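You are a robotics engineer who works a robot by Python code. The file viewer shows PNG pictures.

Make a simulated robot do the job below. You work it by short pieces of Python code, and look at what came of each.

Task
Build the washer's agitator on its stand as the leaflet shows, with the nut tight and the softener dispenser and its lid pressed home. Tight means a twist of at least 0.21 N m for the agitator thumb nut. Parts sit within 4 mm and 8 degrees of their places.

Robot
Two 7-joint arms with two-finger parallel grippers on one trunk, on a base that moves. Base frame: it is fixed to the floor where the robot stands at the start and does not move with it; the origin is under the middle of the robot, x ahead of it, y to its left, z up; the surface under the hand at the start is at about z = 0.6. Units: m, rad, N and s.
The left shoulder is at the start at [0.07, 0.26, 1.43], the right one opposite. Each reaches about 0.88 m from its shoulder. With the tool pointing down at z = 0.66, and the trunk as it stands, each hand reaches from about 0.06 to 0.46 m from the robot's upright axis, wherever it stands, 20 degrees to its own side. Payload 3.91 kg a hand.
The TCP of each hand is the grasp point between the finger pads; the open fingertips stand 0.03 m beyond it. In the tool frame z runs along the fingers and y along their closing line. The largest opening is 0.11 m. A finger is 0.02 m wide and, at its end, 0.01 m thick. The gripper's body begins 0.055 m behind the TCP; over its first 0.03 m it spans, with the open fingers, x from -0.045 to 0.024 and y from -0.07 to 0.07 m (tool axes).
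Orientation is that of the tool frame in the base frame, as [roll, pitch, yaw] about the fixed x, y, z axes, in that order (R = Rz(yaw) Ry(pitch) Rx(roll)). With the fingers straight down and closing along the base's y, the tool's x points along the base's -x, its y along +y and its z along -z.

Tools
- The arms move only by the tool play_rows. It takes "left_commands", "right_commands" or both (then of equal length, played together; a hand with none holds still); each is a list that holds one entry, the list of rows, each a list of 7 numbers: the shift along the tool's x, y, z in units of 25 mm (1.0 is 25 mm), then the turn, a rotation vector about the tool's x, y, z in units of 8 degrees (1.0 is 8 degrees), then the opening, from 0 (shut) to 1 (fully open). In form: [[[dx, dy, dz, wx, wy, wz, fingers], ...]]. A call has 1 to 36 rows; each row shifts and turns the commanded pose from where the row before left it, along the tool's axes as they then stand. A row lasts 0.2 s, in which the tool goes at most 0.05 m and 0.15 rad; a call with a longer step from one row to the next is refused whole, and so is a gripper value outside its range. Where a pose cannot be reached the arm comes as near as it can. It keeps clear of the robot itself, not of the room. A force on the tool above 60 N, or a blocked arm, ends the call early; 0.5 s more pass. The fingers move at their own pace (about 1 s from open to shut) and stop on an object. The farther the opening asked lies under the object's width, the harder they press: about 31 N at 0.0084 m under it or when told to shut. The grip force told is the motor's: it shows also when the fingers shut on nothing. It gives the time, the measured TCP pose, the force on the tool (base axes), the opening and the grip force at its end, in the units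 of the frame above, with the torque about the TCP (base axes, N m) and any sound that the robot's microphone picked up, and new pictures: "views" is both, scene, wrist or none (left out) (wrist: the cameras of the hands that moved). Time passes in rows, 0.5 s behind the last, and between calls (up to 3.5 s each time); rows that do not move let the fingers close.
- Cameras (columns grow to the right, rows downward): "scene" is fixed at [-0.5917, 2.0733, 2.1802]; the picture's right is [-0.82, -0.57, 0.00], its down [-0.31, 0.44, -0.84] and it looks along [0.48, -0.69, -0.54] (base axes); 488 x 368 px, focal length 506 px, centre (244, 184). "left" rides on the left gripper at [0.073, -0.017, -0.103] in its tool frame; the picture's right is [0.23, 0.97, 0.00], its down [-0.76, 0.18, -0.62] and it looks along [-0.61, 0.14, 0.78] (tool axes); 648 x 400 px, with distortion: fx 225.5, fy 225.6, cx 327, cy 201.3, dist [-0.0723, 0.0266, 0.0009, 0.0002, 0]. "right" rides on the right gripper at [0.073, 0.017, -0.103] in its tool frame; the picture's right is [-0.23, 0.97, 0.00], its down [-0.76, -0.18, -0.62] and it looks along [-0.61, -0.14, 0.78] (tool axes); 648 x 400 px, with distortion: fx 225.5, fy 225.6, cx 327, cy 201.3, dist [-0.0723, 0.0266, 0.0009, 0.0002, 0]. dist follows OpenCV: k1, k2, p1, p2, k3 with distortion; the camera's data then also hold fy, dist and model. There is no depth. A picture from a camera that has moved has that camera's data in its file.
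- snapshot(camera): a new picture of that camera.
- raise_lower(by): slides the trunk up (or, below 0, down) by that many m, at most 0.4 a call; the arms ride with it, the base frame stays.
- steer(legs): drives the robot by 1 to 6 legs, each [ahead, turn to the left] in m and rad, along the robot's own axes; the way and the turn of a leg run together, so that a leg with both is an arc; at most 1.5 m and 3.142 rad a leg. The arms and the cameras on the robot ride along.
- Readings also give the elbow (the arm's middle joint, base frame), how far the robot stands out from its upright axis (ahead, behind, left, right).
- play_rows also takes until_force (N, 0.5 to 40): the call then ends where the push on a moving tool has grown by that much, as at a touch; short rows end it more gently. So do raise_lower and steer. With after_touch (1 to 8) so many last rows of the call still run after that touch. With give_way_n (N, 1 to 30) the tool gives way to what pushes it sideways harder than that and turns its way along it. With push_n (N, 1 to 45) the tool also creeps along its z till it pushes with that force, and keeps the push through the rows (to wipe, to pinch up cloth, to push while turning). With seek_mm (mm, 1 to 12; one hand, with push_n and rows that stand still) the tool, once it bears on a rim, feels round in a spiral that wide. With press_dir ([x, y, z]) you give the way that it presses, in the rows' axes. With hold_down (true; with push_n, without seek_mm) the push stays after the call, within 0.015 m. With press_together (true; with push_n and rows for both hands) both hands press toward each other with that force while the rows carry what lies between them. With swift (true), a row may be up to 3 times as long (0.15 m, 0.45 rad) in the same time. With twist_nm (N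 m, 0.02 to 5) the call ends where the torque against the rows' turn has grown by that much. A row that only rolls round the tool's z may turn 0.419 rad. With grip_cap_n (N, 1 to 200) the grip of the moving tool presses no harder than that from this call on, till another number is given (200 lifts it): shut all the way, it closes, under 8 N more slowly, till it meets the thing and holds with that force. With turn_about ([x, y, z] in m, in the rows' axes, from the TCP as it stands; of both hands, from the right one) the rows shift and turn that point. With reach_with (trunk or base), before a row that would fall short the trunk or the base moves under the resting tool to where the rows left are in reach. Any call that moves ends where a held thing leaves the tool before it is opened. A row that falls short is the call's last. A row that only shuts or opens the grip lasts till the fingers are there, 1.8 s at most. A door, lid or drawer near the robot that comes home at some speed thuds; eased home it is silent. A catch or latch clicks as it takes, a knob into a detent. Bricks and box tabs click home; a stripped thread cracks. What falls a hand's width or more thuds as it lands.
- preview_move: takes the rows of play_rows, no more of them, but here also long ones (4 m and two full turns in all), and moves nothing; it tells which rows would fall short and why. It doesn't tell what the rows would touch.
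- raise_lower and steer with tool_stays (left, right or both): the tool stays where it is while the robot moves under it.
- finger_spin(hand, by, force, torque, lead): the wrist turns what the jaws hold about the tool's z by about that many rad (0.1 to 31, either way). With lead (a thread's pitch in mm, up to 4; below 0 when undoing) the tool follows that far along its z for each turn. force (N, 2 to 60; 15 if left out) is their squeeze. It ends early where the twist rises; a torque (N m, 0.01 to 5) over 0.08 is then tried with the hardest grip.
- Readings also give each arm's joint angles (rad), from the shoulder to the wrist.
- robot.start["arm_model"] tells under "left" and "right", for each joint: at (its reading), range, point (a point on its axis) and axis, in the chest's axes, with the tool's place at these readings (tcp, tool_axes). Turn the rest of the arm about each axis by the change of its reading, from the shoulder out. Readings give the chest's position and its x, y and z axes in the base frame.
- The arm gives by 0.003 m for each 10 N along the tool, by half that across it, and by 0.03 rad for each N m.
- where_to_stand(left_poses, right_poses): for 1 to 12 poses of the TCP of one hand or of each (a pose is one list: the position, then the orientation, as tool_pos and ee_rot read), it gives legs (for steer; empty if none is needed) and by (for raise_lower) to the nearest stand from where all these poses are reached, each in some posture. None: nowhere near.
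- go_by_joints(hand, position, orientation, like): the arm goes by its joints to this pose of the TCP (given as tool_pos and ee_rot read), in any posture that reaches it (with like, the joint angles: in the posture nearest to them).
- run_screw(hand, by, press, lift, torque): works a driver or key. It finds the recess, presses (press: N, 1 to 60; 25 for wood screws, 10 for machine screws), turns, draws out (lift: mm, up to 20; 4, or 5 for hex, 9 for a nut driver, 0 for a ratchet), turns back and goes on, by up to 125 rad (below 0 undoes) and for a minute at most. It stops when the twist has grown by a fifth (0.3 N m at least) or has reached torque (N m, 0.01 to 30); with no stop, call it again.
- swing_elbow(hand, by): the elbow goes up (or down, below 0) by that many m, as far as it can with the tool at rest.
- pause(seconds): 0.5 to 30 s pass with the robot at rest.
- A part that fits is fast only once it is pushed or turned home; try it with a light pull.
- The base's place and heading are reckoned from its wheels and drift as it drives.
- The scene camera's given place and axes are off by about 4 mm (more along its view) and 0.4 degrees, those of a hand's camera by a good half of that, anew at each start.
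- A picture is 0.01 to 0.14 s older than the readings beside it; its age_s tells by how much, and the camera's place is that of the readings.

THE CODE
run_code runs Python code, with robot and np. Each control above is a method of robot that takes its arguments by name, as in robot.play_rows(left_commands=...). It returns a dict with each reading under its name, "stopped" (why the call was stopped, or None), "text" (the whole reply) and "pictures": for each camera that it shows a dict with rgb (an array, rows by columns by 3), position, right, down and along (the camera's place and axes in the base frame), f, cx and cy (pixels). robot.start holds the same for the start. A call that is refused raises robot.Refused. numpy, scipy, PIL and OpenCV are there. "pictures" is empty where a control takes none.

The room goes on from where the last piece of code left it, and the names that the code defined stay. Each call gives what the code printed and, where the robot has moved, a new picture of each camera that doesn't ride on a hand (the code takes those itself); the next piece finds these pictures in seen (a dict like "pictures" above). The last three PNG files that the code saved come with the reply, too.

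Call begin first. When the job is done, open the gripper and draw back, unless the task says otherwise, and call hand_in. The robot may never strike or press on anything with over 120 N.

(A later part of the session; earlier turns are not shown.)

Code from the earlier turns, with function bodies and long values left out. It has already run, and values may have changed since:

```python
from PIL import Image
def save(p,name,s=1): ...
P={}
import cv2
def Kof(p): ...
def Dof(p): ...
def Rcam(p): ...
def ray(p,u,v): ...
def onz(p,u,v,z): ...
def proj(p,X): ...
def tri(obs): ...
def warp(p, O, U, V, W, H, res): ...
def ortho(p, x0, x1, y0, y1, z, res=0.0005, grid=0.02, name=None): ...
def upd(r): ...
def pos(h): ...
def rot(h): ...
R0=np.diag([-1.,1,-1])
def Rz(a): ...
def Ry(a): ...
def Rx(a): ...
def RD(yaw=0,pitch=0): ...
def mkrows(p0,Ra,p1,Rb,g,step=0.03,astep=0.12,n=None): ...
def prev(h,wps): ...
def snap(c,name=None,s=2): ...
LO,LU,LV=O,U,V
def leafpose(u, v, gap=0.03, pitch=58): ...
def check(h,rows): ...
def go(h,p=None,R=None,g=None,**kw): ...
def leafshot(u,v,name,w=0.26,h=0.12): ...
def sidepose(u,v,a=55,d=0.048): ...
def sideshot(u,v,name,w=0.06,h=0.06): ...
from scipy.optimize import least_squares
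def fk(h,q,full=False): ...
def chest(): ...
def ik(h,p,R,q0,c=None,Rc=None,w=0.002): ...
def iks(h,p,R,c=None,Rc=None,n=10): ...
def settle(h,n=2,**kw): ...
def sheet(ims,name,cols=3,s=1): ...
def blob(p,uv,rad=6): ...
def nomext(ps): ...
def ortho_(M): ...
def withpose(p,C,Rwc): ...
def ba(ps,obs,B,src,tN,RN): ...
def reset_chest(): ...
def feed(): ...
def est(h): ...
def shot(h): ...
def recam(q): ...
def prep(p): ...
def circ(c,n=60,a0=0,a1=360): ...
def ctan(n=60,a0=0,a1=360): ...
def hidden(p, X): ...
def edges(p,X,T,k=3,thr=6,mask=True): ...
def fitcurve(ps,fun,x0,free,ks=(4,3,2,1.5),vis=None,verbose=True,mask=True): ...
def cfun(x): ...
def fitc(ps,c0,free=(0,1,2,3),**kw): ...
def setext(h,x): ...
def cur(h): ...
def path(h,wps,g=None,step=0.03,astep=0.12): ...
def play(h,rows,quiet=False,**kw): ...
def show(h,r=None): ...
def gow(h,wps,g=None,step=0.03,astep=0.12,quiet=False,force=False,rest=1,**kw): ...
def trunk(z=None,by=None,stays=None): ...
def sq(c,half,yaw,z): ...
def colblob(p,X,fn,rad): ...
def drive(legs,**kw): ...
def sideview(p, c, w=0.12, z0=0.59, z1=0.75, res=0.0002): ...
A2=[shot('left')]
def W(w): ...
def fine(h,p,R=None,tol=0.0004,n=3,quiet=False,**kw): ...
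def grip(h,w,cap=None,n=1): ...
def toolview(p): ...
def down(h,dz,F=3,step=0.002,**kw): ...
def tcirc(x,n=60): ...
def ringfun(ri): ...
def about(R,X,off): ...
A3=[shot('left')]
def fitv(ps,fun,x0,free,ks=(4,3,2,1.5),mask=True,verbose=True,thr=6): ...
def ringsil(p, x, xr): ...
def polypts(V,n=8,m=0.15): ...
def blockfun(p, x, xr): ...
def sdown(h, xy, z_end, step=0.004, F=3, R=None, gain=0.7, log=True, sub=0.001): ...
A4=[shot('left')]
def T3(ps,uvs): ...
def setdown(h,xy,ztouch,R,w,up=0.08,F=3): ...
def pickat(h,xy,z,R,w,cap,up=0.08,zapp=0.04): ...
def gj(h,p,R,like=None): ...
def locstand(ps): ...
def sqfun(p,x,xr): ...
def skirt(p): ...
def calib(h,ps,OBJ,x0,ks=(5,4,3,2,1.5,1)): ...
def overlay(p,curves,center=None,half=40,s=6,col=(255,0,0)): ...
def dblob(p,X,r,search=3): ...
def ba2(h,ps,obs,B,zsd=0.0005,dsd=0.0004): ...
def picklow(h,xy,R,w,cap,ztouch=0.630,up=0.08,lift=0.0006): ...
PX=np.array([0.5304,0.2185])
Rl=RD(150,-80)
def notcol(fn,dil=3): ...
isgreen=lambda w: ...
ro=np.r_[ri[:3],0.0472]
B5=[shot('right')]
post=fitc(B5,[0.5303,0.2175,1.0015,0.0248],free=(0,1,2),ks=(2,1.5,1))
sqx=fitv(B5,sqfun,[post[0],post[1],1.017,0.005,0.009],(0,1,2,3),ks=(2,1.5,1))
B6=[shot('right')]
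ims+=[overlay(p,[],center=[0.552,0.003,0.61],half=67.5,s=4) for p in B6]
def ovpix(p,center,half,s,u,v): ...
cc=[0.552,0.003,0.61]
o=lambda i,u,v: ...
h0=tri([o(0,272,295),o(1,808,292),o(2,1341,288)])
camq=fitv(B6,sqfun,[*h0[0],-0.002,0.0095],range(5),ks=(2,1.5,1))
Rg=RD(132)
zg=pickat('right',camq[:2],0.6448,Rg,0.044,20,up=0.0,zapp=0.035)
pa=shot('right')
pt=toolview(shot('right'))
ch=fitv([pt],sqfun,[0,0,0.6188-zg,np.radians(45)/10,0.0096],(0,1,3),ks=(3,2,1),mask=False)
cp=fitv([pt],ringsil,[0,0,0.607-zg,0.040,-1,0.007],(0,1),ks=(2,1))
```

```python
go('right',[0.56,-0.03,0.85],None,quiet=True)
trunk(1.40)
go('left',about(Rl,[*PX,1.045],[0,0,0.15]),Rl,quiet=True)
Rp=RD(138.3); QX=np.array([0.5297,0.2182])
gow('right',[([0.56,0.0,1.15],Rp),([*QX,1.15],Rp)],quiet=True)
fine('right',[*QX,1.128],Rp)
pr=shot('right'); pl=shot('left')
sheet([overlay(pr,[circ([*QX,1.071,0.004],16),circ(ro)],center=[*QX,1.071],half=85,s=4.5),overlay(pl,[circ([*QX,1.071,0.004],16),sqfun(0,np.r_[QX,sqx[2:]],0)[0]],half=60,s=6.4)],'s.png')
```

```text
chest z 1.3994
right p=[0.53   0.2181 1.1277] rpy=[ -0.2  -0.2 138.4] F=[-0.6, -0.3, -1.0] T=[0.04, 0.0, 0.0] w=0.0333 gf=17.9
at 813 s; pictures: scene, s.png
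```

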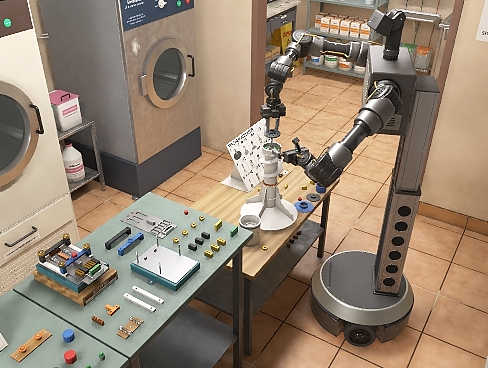

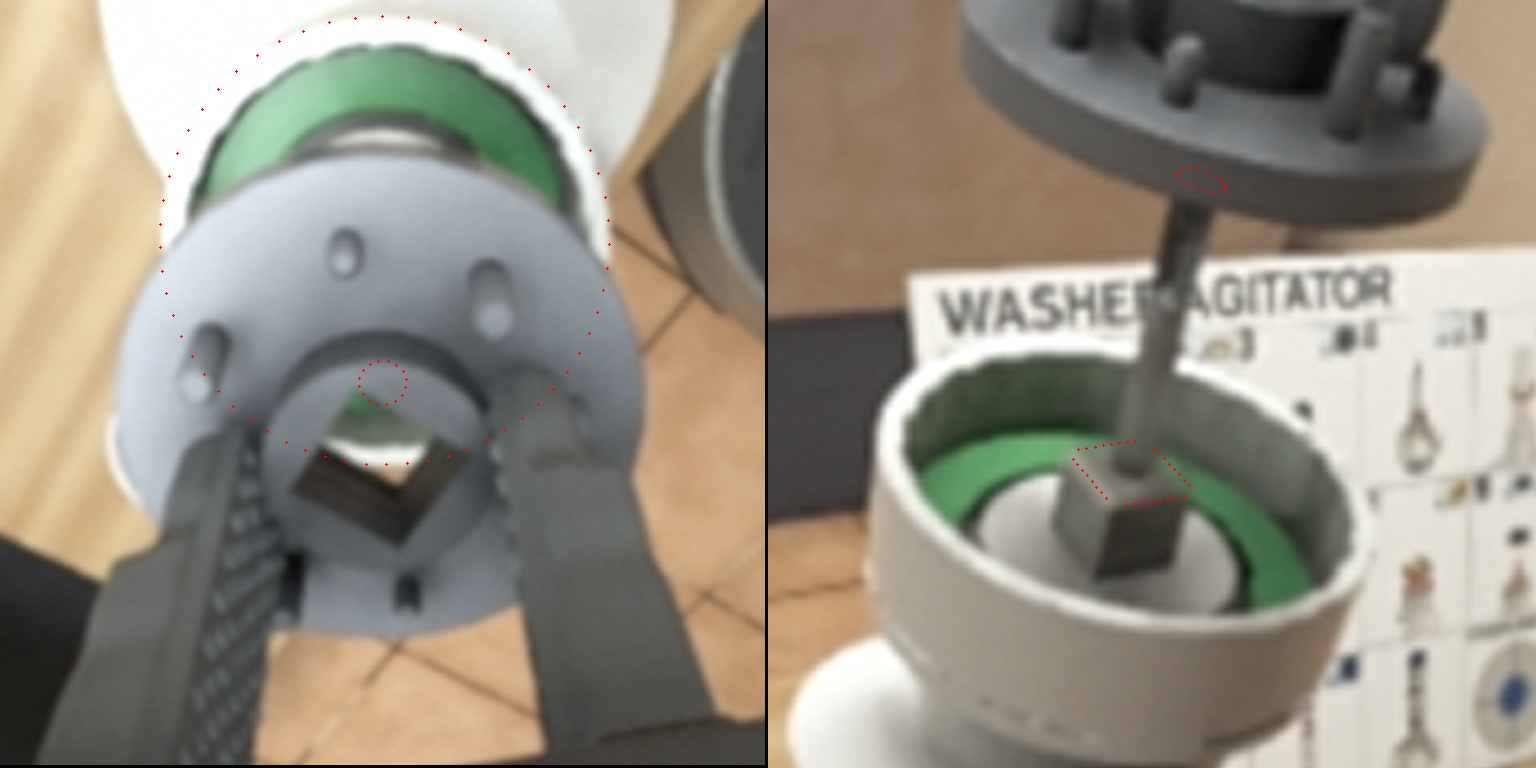

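```python
r=go('right',[*QX,1.070],Rp,step=0.003,until_force=2.5,rest=0)
assert not r['stopped']
fine('right',[*QX,1.067],Rp,tol=0.0003)
pr=shot('right'); pl=shot('left')
def studline(xy,z0=1.03,z1=1.071,n=12): return np.array([[xy[0],xy[1],z] for z in np.linspace(z0,z1,n)])
hx=pr['tp'][:2]
sheet([overlay(pr,[circ([*hx,1.071,0.004],16),studline(hx)],center=[*QX,1.05],half=45,s=8.5),overlay(pl,[circ([*hx,1.071,0.004],16),studline(hx),circ([*hx,pr['tp'][2]-0.0262,0.0168])],center=[*QX,1.04],half=60,s=6.4)],'s.png')
```

```text
right p=[0.5294 0.2183 1.0682] rpy=[ -0.1  -0.3 138.4] F=[-0.1, 0.1, -0.8] T=[0.02, -0.02, -0.01] w=0.0333 gf=17.6
right p=[0.5292 0.218  1.0673] rpy=[ -0.1  -0.2 138.4] F=[0.3, 0.1, -1.0] T=[-0.06, 0.01, 0.0] w=0.0333 gf=17.8
at 820 s; pictures: scene, s.png
```

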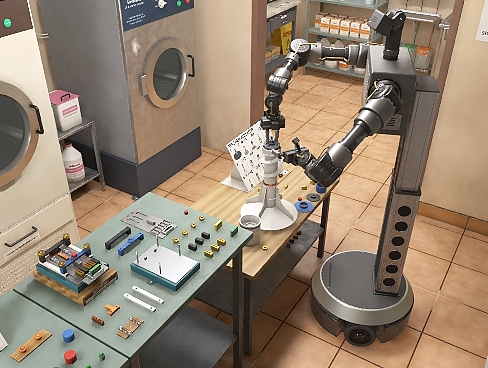

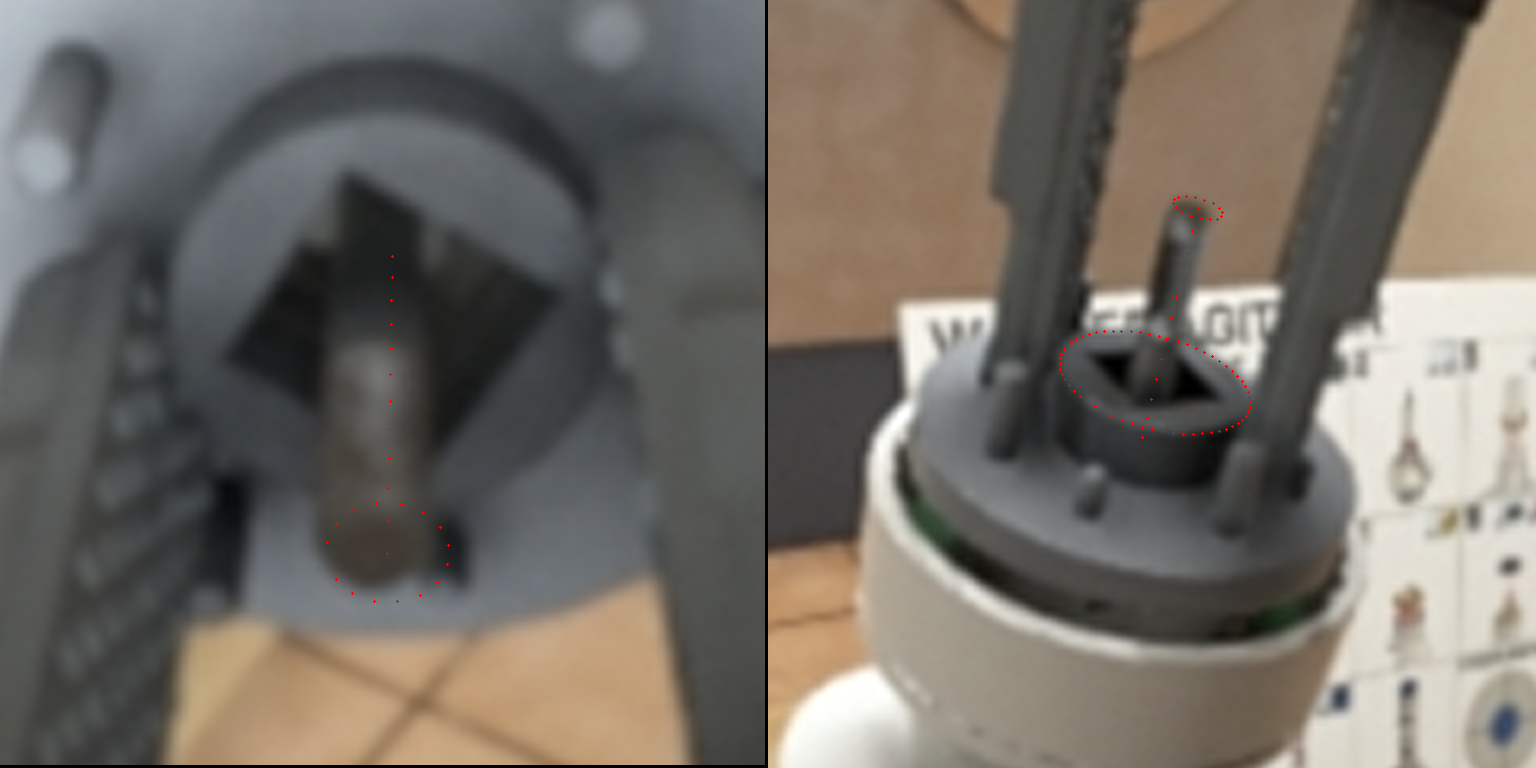

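```python
QX=np.array([0.5298,0.2187])
fine('right',[*QX,1.065],Rp,tol=0.0003)
r=down('right',0.010,2.0,0.0008)
if not r['stopped']: r=down('right',0.012,3,0.001)
pr=shot('right'); pl=shot('left'); hx=pr['tp'][:2]
sheet([overlay(pr,[circ([*hx,1.071,0.004],16),studline(hx)],center=[*QX,1.04],half=60,s=6.4),overlay(pl,[circ([*hx,1.071,0.004],16),studline(hx),circ([*hx,pr['tp'][2]-0.0262,0.0168])],center=[*QX,1.04],half=60,s=6.4)],'s.png')
```

```text
right p=[0.5297 0.2185 1.0644] rpy=[  0.   -0.2 138.4] F=[0.5, -0.6, -0.2] T=[0.0, 0.04, -0.03] w=0.0333 gf=17.7
right p=[0.5307 0.2176 1.0538] rpy=[  0.   -0.2 138.4] F=[-0.1, -0.6, -0.3] T=[-0.02, -0.02, 0.04] w=0.0333 gf=17.3
right p=[0.5295 0.2187 1.0445] rpy=[ -0.   -0.2 138.4] F=[0.2, -0.7, 0.8] T=[0.0, 0.0, 0.0] w=0.0333 gf=18.0 STOP:stopped in row 12 (right hand): the force on the tool changed by as much as was asked; the commanded pose now lies on the row's line, as far along as the tool got | stopped in row 12 (right hand): the force on the tool changed by as much as was asked; the commanded pose now lies on the row's line, as far along as the tool got
at 829 s; pictures: scene, s.png
```

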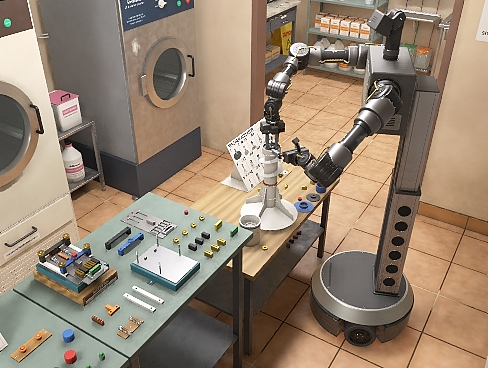

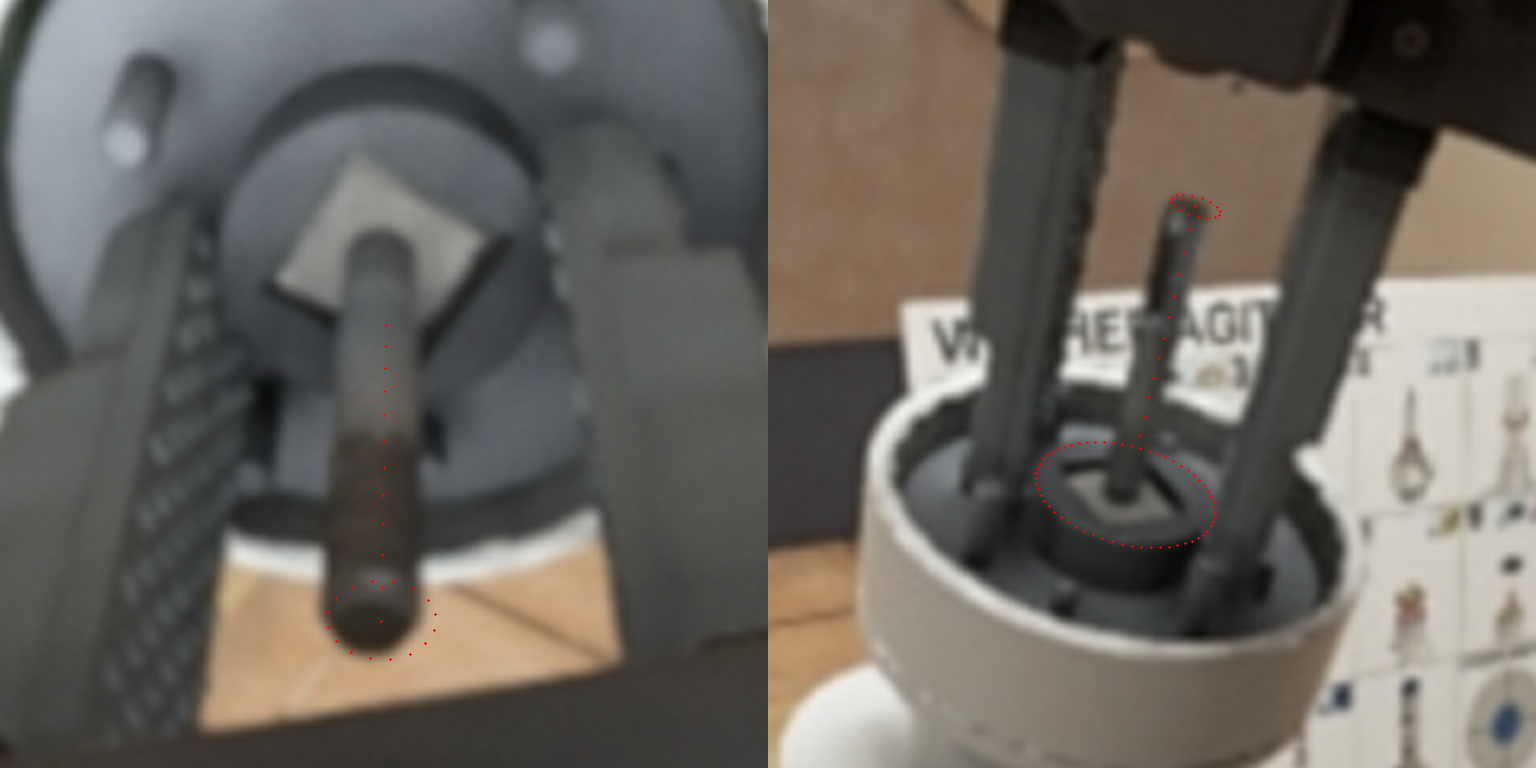

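```python
go('right',cur('right')[0]+[0,0,0.0008],None,quiet=True)
grip('right',0.042)
go('right',cur('right')[0]+[0,0,0.03],None,step=0.005,quiet=True)
go('right',[*QX,1.075],RD(93),g=W(0.09),quiet=True,rest=3); B7=[shot('right')]
go('right',[*QX,1.075],RD(183),quiet=True,rest=2); B7.append(shot('right'))
go('right',[*QX,1.075],RD(273),quiet=True,rest=2); B7.append(shot('right'))
B7.append(shot('left'))
def pins(c,yaw,z,r=0.029): return np.array([[c[0]+r*np.cos(np.radians(yaw+90*k)),c[1]+r*np.sin(np.radians(yaw+90*k)),z] for k in range(4)])
cq=fitv(B7[:3],sqfun,[*QX,1.019,0.0055,0.0096],(0,1,2,3),ks=(2,1.5,1)); print(np.degrees(cq[3]*10))
sheet([overlay(p,[circ([*x,0.0027],10) for x in pins(QX,3.2,1.023)],center=[*QX,1.015],half=60 if i<3 else 45,s=6 if i<3 else 8) for i,p in enumerate(B7)],'s.png',cols=2)
```

```text
right p=[0.5313 0.2186 1.0459] rpy=[ -0.1  -0.2 138.1] F=[-0.2, 0.4, 1.0] T=[0.04, 0.01, -0.01] w=0.0423 gf=0.1
fit [0.5295 0.2197 1.0174 0.0037 0.0096] n 56 med 0.18 inl 0.73
2.1234679793219304
at 841 s; pictures: scene, s.png
```

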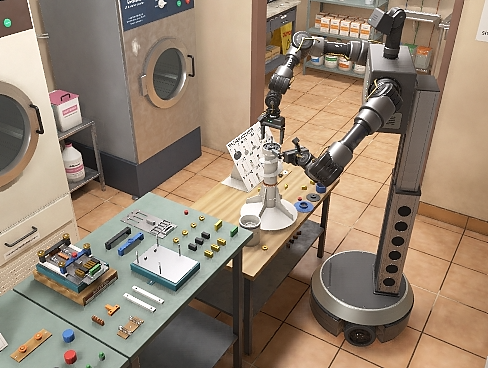

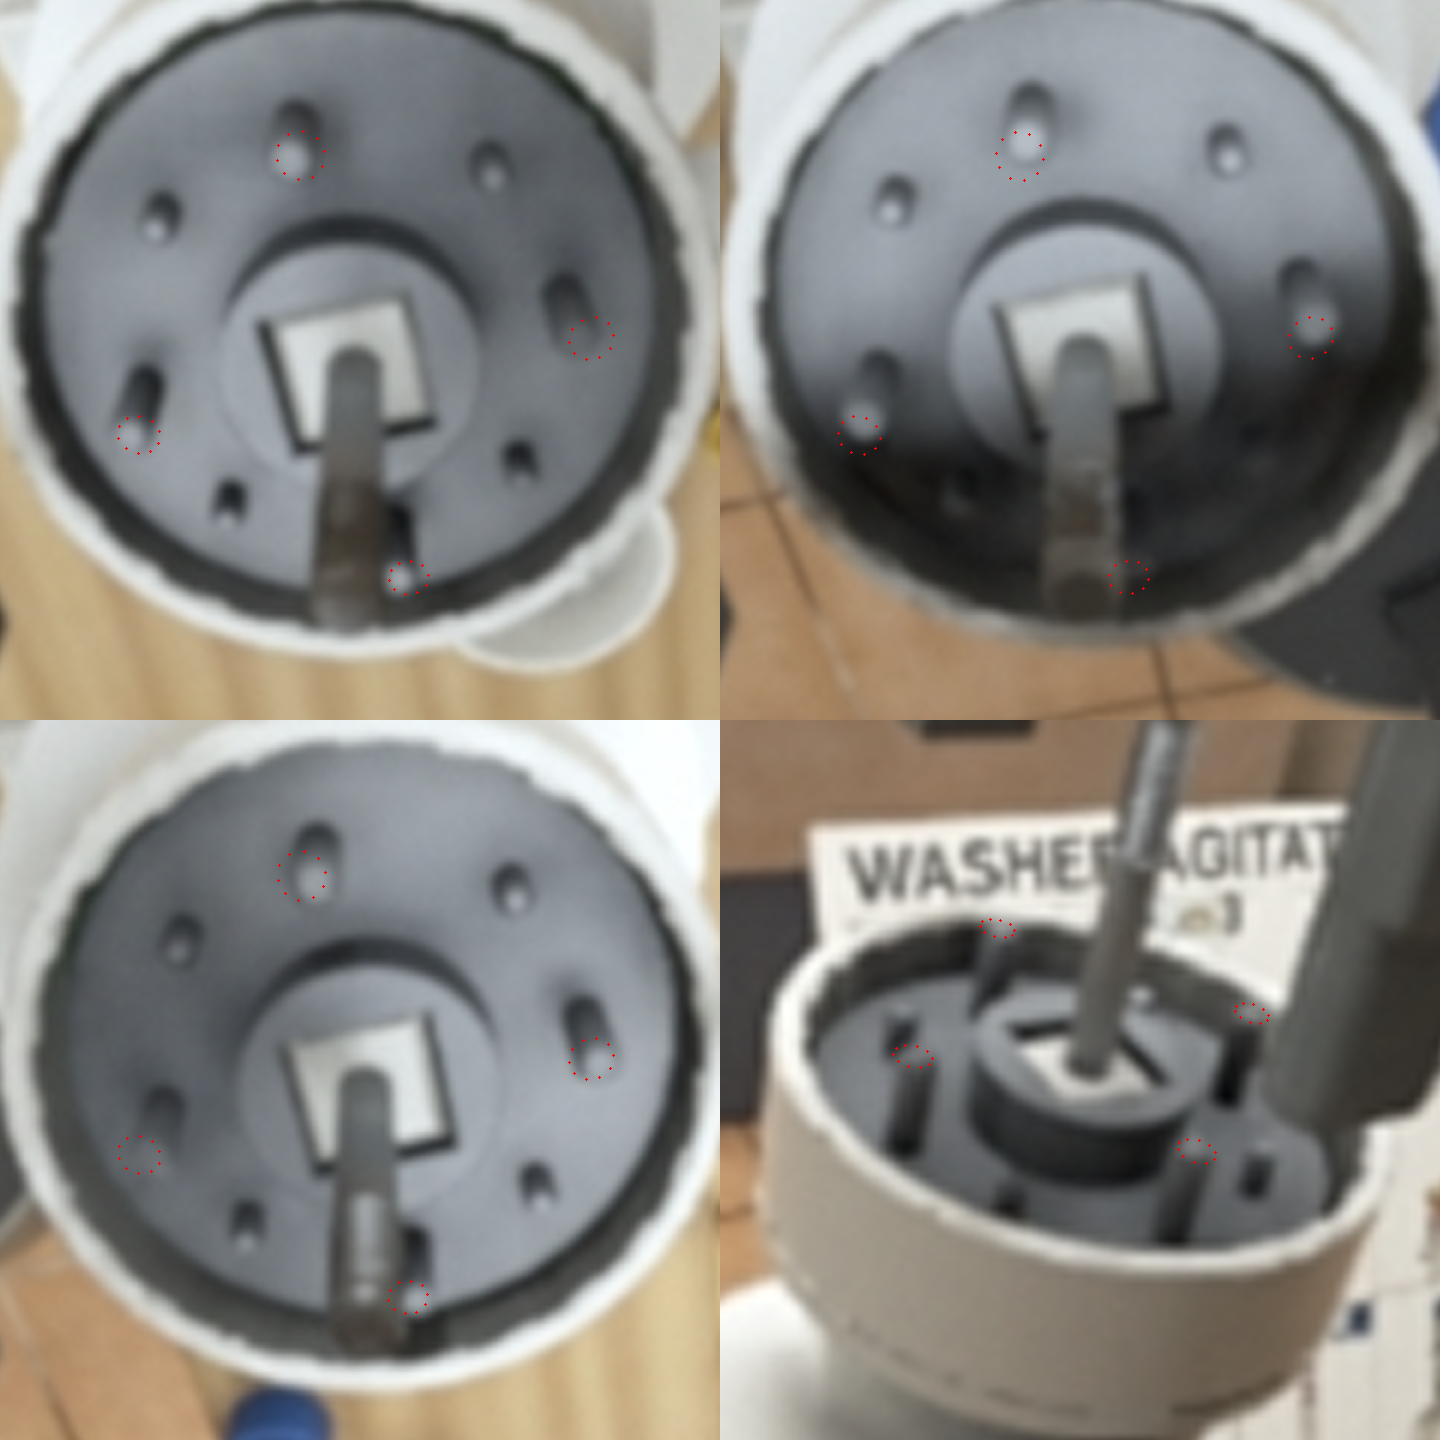

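```python
cc=[*QX,1.015]
obs=[ovpix(B7[0],cc,60,6,*uv) for uv in [(291,160),(133,436),(402,580)]]+[ovpix(B7[1],cc,60,6,*uv) for uv in [(307,141),(143,420),(595,327)]]+[ovpix(B7[2],cc,60,6,*uv) for uv in [(313,160),(598,340),(414,580)]]
def fitpins(obs,x0,free=range(5)):
    x=np.array(x0,float); free=list(free)
    def f(y):
        xx=x.copy(); xx[free]=y; Pn=pins(xx,xx[2]*1000,xx[3],xx[4]); out=[]
        for p,u,v in obs:
            d=proj(p,Pn)-[u,v]; out.append(d[np.linalg.norm(d,axis=1).argmin()])
        return np.concatenate(out)
    s=least_squares(f,x[free],x_scale=1e-3); x[free]=s.x; print(x,s.fun.round(1)); return x
PIN=fitpins(obs,[*QX,0.0032,1.023,0.029])
def goaway():
    gow('right',[(np.r_[cur('right')[0][:2],1.14],None)],quiet=True)
gow('right',[([*QX,1.14],RD(200)),([0.56,0.0,1.12],RD(150)),([0.58,-0.05,0.92],RD(100))],quiet=True)
go('left',[0.33,0.36,1.10],None,quiet=True)
trunk(1.26,stays='right')
go('right',[0.595,-0.04,0.665],RD(90),quiet=True,rest=2); B8=[shot('right')]
go('right',[0.57,-0.065,0.665],RD(180),quiet=True,rest=2); B8.append(shot('right'))
sheet([ortho(p,0.575,0.615,-0.09,-0.04,0.622,res=0.00007,grid=0.005) for p in B8],'s.png')
```

```text
[0.531  0.2183 0.003  1.0231 0.0288] [-0.1 -0.8 -0.6 -0.6 -0.7 -0.7 -0.8  0.9 -0.4  0.9 -0.5  0.4  0.1 -0.1  0.3  0.3  0.3 -0.4]
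chest z 1.2623
at 857 s; pictures: scene, s.png
```

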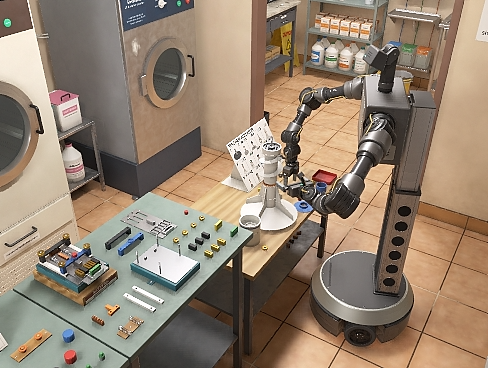

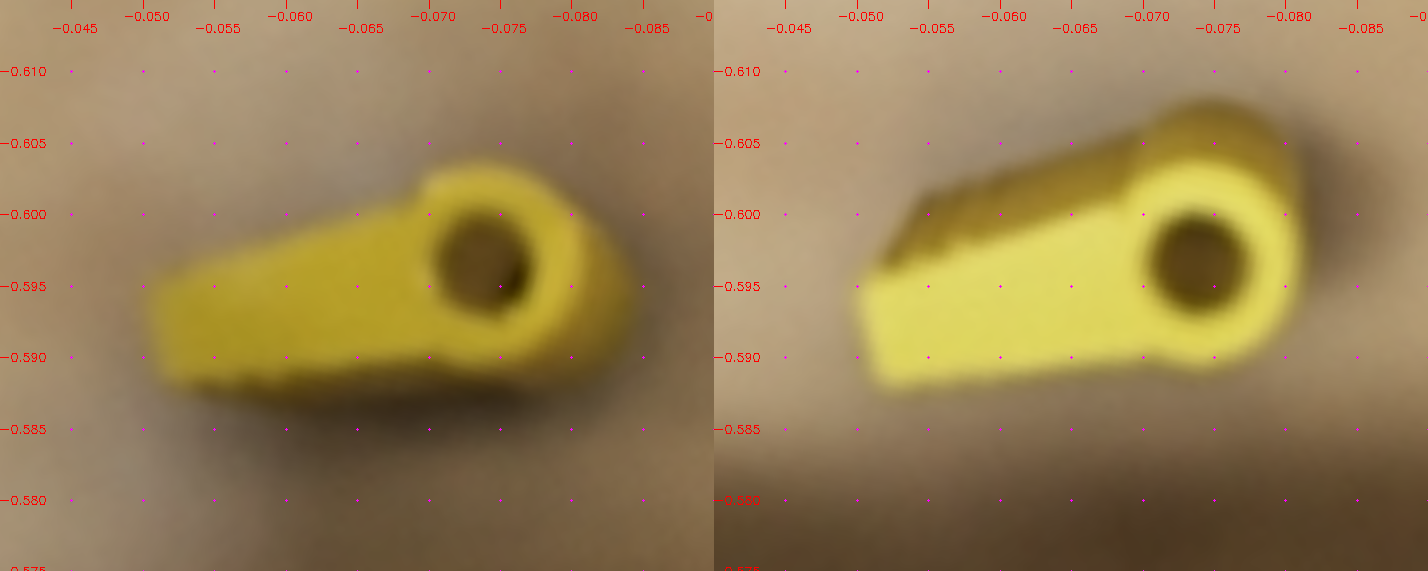

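```python
def dogtop(x):
    # x: px,py,ztop,theta(rad/10) -> outline points & tangents of top face
    R=Rz(np.degrees(x[3]*10)); X=[];T=[]
    X.append(circ([0,0,0,0.0035],24)); T.append(ctan(24))
    X.append(circ([0,0,0,0.007],20,65,295)); T.append(ctan(20,65,295))
    V=np.array([[0.005,-0.0054,0],[0.0236,-0.00375,0],[0.0236,0.00375,0],[0.005,0.0054,0]])
    for a,b,n in [(V[0],V[1],12),(V[1],V[2],6),(V[2],V[3],12)]:
        X.append(a+(b-a)*np.linspace(0.12,0.88,n)[:,None]); T.append(np.tile((b-a)/np.linalg.norm(b-a),(n,1)))
    return np.concatenate(X)@R.T+x[:3],np.concatenate(T)@R.T
def dogfun(p,x,xr): return dogtop(x)
def fitdog(ps,xy,th,z=0.622,free=(0,1,3),mask=True):
    xy=np.array(xy,float); hs=[]
    for p in ps:
        uv=dblob(p,np.r_[xy,z],0.0035) if mask else None
        if uv is not None: hs.append(onz(p,*uv,z)[:2])
    if hs: xy=np.mean(hs,0)
    x=fitv(ps,dogfun,[*xy,z,np.radians(th)/10],free,ks=(2,1.5,1),mask=mask,verbose=False)
    print('dog',x[:3],np.degrees(x[3]*10).round(1),'holes',np.array(hs)); return x
def dvec(th): return np.array([np.cos(np.radians(th)),np.sin(np.radians(th))])
def pickdog(xy,th,flip=False):
    yaw=th+(270 if flip else 90); Rg=RD(yaw); t=np.array(xy)+0.0083*dvec(th)
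    go('right',[*t,0.69],Rg,g=W(0.07),quiet=True,rest=2)
    fine('right',[*t,0.668],Rg,tol=0.0008,quiet=True)
    p=shot('right'); x=fitdog([p],xy,th)
    assert np.linalg.norm(x[:2]-xy)<0.003, 'dog moved'
    xy=(x[:2]+xy)/2; th2=(np.degrees(x[3]*10)+th)/2; Rg=RD(yaw+th2-th); t=xy+0.0083*dvec(th2)
    grip('right',0.042,cap=15)
    r=go('right',[*t,0.646],Rg,step=0.003,until_force=2.5,rest=0,quiet=True); assert not r['stopped']
    fine('right',[*t,0.642],Rg,tol=0.0005)
    grip('right',0,cap=15); zg=est('right')[0][2]; Rgr=est('right')[1]
    go('right',cur('right')[0]+[0,0,0.08],None,step=0.012,rest=2)
    pt=toolview(shot('right')); s=-1 if flip else 1
    xh=fitdog([pt],[0,s*0.0083],-90*s,z=0.622-zg,mask=False)
    sheet([overlay(p,[dogtop(x)[0]],half=35,s=10,col=(0,0,255)),overlay(pt,[dogtop(xh)[0]],half=35,s=10,col=(0,0,255))],'s.png')
    return xh,zg,Rgr
dA=fitdog(B8,[0.5966,-0.0738],102)
xh,zg,Rgr=pickdog(dA[:2],np.degrees(dA[3]*10))
```

```text
dog [ 0.5965 -0.0739  0.622 ] 102.3 holes [[ 0.5965 -0.074 ]
 [ 0.5966 -0.0739]]
dog [ 0.5973 -0.0738  0.622 ] 102.9 holes [[ 0.5954 -0.0744]]
right p=[ 0.5945 -0.0671  0.667 ] rpy=[   0.1    0.2 -167.9] F=[-0.4, -0.9, -1.2] T=[-0.01, 0.0, -0.01] w=0.0443 gf=0.0
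right p=[ 0.5964 -0.0671  0.6433] rpy=[   0.3   -0.2 -167.4] F=[0.0, -0.2, -0.3] T=[0.02, 0.01, 0.0] w=0.0425 gf=0.0
right p=[ 0.5961 -0.0662  0.6433] rpy=[   0.3   -0.2 -167.4] F=[-0.3, -0.2, 0.6] T=[0.0, -0.08, 0.02] w=0.0297 gf=14.5
right p=[ 0.5945 -0.0667  0.7239] rpy=[   0.3   -0.3 -167.4] F=[-0.6, -0.9, 0.5] T=[0.04, 0.0, 0.0] w=0.0297 gf=14.5
dog [ 0.0001  0.0081 -0.0213] -87.4 holes []
at 867 s; pictures: scene, s.png
```

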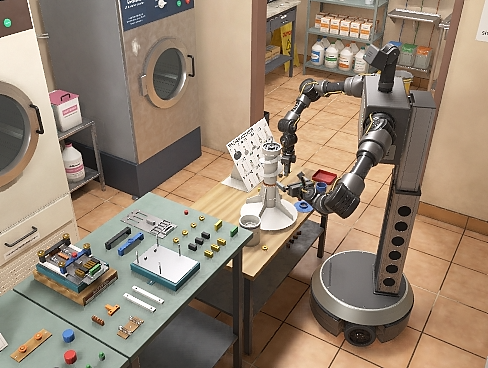

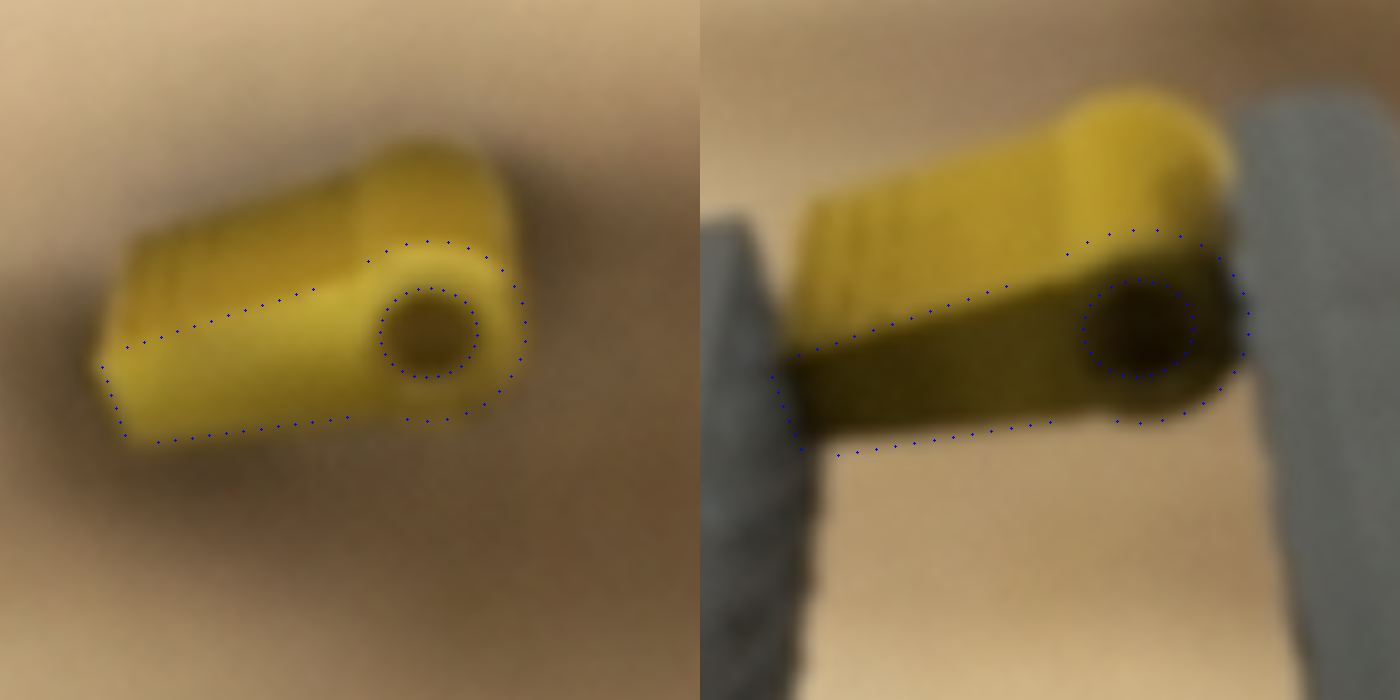

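```python
def dogpose(k,xh,zbot,ang=87,PINx=None,thh=None):
    x=PIN if PINx is None else PINx
    phi=x[2]*1000+90*k; pin=pins(x,x[2]*1000,x[3],x[4])[k%4]
    thh=(-89 if xh[1]>0 else 91) if thh is None else thh
    yaw=phi+ang-thh; R=RD(yaw); hb=Rz(yaw)@np.array([xh[0],xh[1],xh[2]-0.022])
    return np.r_[pin[:2],zbot]-hb,R,yaw%360
def toTop(p,R,yaw):
    c=cur('right')[0]; y0=np.degrees(np.arctan2(*(cur('right')[1]@R0.T)[1::-1,0]))%360
    go('right',[min(c[0],0.60),min(c[1],-0.03),0.85],None,quiet=True)
    trunk(1.40)
    go('left',about(Rl,[*PX,1.045],[0,0,0.16]),Rl,quiet=True)
    ym=(y0+yaw)/2
    gow('right',[([0.56,0.0,1.15],RD(ym)),([p[0],p[1],1.15],R)],quiet=True)
def dogview(xh,k,name='s.png'):
    pr=shot('right'); pl=shot('left'); Pn=pins(PIN,PIN[2]*1000,PIN[3],PIN[4])
    hb=pr['tp']+pr['tR']@(R0.T@np.array([xh[0],xh[1],xh[2]-0.022])); print('hole bottom',hb,'pin',Pn[k],'diff mm',((hb-Pn[k])*1000).round(1))
    cv=[circ([*x,0.0025],10) for x in Pn]
    a=overlay(pr,cv,center=[*PIN[:2],1.023],half=64,s=6); b=overlay(pl,cv+[circ([*hb,0.007],24)],center=[*PIN[:2],1.03],half=48,s=8)
    sheet([a,b],name); return pr,pl,hb
k=3
tp,Rp,yaw=dogpose(k,xh,1.045); print(tp,yaw)
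toTop(tp,Rp,yaw)
fine('right',tp,Rp,step=0.015)
pr,pl,hb=dogview(xh,k)
```

```text
[0.5406 0.1892 1.0883] 88.98054167870714
chest z 1.3997
right p=[0.5406 0.189  1.0879] rpy=[-0.3  0.  89.2] F=[-1.2, 0.0, -0.6] T=[-0.02, -0.02, 0.01] w=0.0297 gf=13.9
hole bottom [0.5327 0.1893 1.0444] pin [0.5325 0.1895 1.0231] diff mm [ 0.2 -0.2 21.3]
at 880 s; pictures: scene, s.png
```

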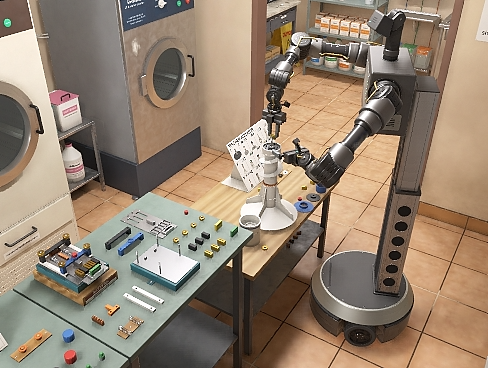

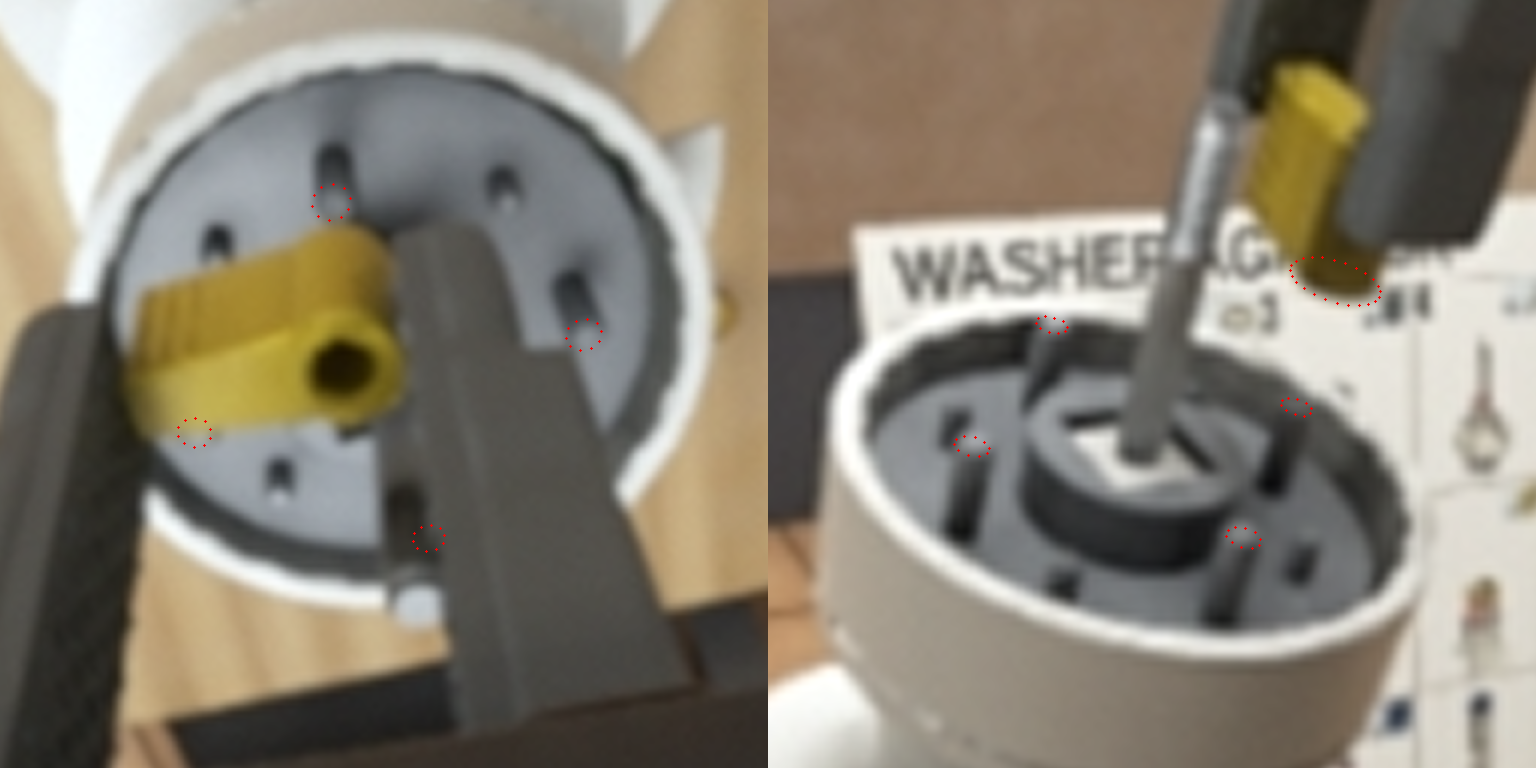

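```python
def dogdown(k,xh,dxy=(0,0)):
    tp,Rp,yaw=dogpose(k,xh,1.026); tp=tp+np.r_[dxy,0]
    r=go('right',tp+[0,0,0.002],Rp,step=0.003,until_force=2,rest=0,quiet=True); assert not r['stopped']
    fine('right',tp,Rp,tol=0.0003,n=4)
    r=down('right',0.008,1.6,0.0008)
    if not r['stopped']: r=down('right',0.014,2.5,0.001)
    return dogview(xh,k)
pr,pl,hb=dogdown(k,xh)
```

```text
right p=[0.5411 0.1888 1.0696] rpy=[-0.2  0.1 89.2] F=[0.0, -0.1, 0.2] T=[0.01, -0.03, 0.03] w=0.0297 gf=14.5
right p=[0.5417 0.1891 1.0616] rpy=[-0.2  0.1 89.2] F=[0.5, -0.5, -0.5] T=[0.0, -0.02, -0.01] w=0.0297 gf=14.5
right p=[0.5407 0.1896 1.0516] rpy=[-0.2  0.1 89.2] F=[0.0, 0.6, 1.0] T=[0.03, 0.0, 0.01] w=0.0297 gf=15.4 STOP:stopped in row 13 (right hand): the force on the tool changed by as much as was asked; the commanded pose now lies on the row's line, as far along as the tool got | stopped in row 13 (right hand): the force on the tool changed by as much as was asked; the commanded pose now lies on the row's line, as far along as the tool got
hole bottom [0.5327 0.1897 1.0084] pin [0.5325 0.1895 1.0231] diff mm [  0.1   0.1 -14.7]
at 890 s; pictures: scene, s.png
```

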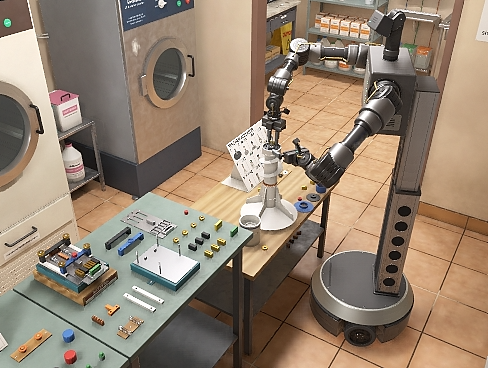

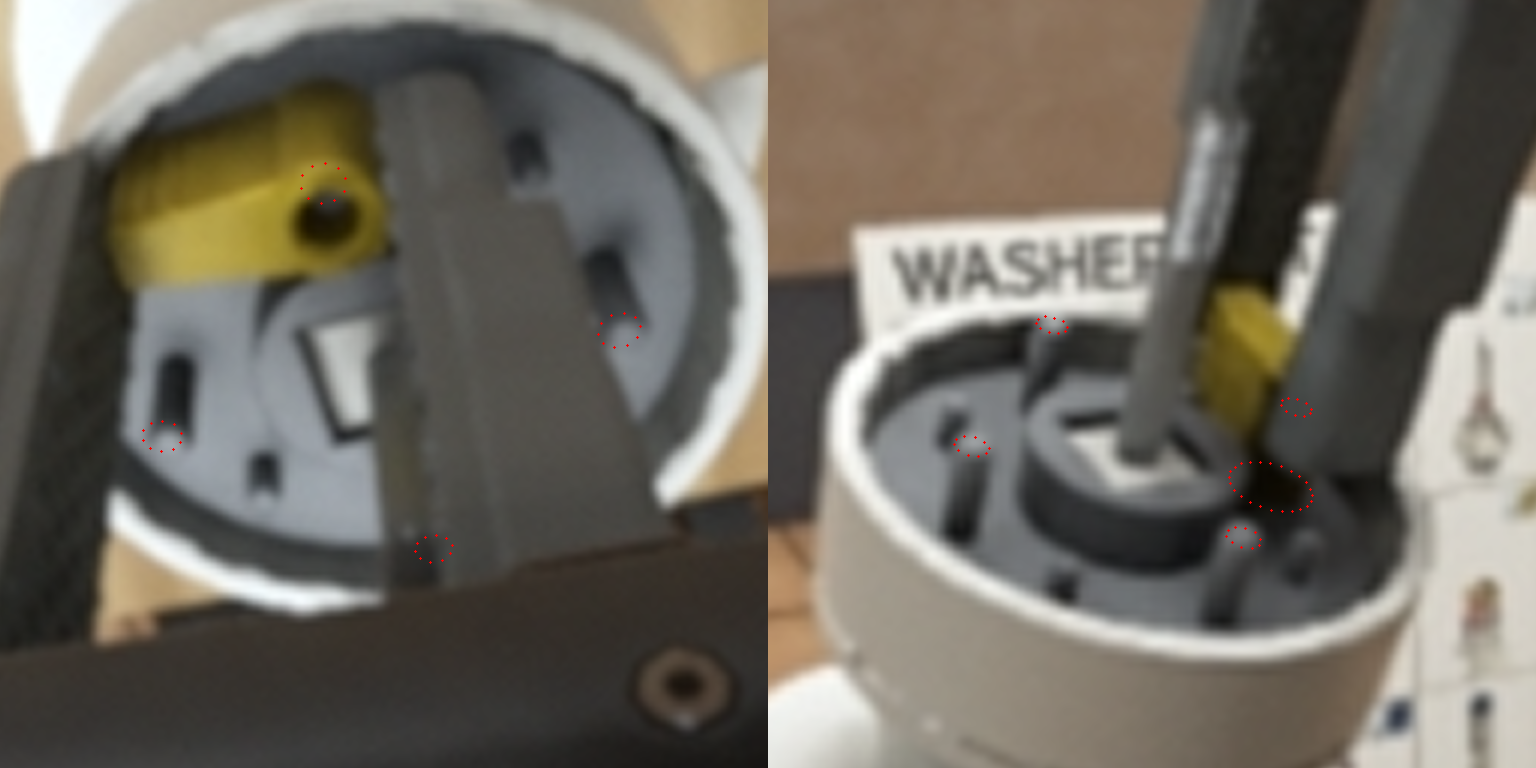

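```python
im=warp(P['ls1'],LO+(0.293-0.03)*LU+(0.172-0.025)*LV+0.014*LU+0.008*LV,LU,LV,0.03,0.02,0.00002).copy()
def lf(X,a): # orthographic leaflet view: a=(cu,cv,scale,sin elev,yaw)
    Y=X@Rz(a[4]).T; return np.stack([a[0]+a[2]*Y[:,0],a[1]-a[2]*a[3]*Y[:,1]],1)
piv=np.array([(583,320),(550,228),(383,243),(410,335)],float)*3-[0.014/0.00002,0.008/0.00002]
Pn=pins([0,0],0,0,0.029)
s=least_squares(lambda a:(lf(Pn,a)-piv).ravel(),[740,440,12500,0.55,-35]); print(s.x,s.fun.round(1)); a=s.x
for ang,col in [(80,(255,0,0)),(88,(0,0,255))]:
    for k in range(4):
        for q in lf(dogtop(np.r_[Pn[k],np.radians(90*k+ang)/10])[0],a): cv2.circle(im,(int(q[0]),int(q[1])),2,col,-1)
Image.fromarray(im).save('s.png')
```

```text
[  744.5      444.5    12627.4165     0.54     -35.1608] [-5.1 -1.6  5.4 -1.2 -3.9  1.6  3.6  1.2]
at 890 s; pictures: s.png
```

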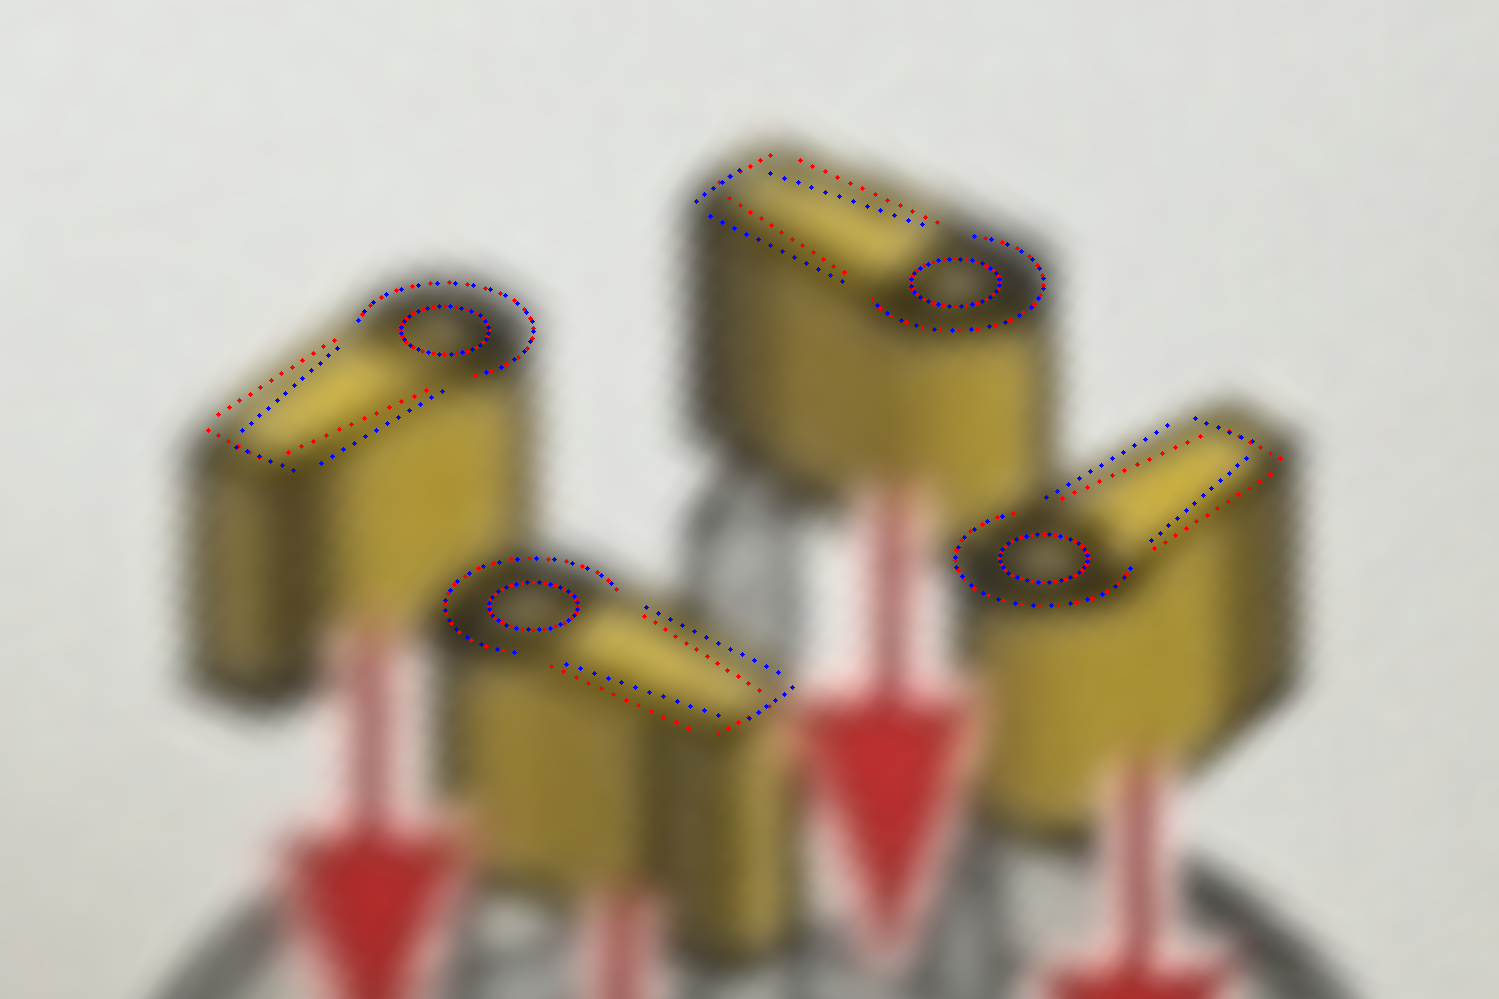

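```python
def dogrelease(k,xh,dang=-2.5):
    pc,Rc=cur('right'); piv=pc+Rc@(R0.T@np.array([xh[0],xh[1],0]))
    Rn=Rz(dang)@Rc; go('right',piv-Rn@(R0.T@np.array([xh[0],xh[1],0]))+[0,0,0.0004],Rn,astep=0.015,quiet=True)
    grip('right',0.037)
    go('right',cur('right')[0]+[0,0,0.022],None,step=0.004,quiet=True)
    go('right',[*PIN[:2],1.085],None,g=W(0.10),step=0.01,quiet=True,rest=0) if 0 else None
    go('right',cur('right')[0]+[0,0,0.012],None,g=W(0.09),quiet=True,rest=4)
    p=shot('right'); Pn=pins(PIN,PIN[2]*1000,PIN[3],PIN[4]); phi=PIN[2]*1000+90*k
    x=fitdog([p],Pn[k,:2],phi+84.5,z=1.030); print('angle from radial',(np.degrees(x[3]*10)-phi).round(1),'offset mm',((x[:2]-Pn[k,:2])*1000).round(1))
    return p,x
p,x=dogrelease(k,xh)
pl=shot('left')
sheet([overlay(p,[dogtop(x)[0]]+[circ([*x_,0.0025],10) for x_ in pins(PIN,PIN[2]*1000,PIN[3],PIN[4])[:3]],center=[*PIN[:2],1.023],half=64,s=6,col=(0,0,255)),overlay(pl,[],center=[*PIN[:2],1.03],half=48,s=8)],'s.png')
```

```text
right p=[0.5417 0.189  1.0515] rpy=[-0.3  0.2 86.6] F=[-0.4, -0.1, 0.2] T=[-0.01, 0.03, 0.0] w=0.0366 gf=0.1
dog [0.5328 0.19   1.03  ] 357.1 holes [[0.5327 0.1901]]
angle from radial 84.1 offset mm [0.3 0.5]
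at 894 s; pictures: scene, s.png
```

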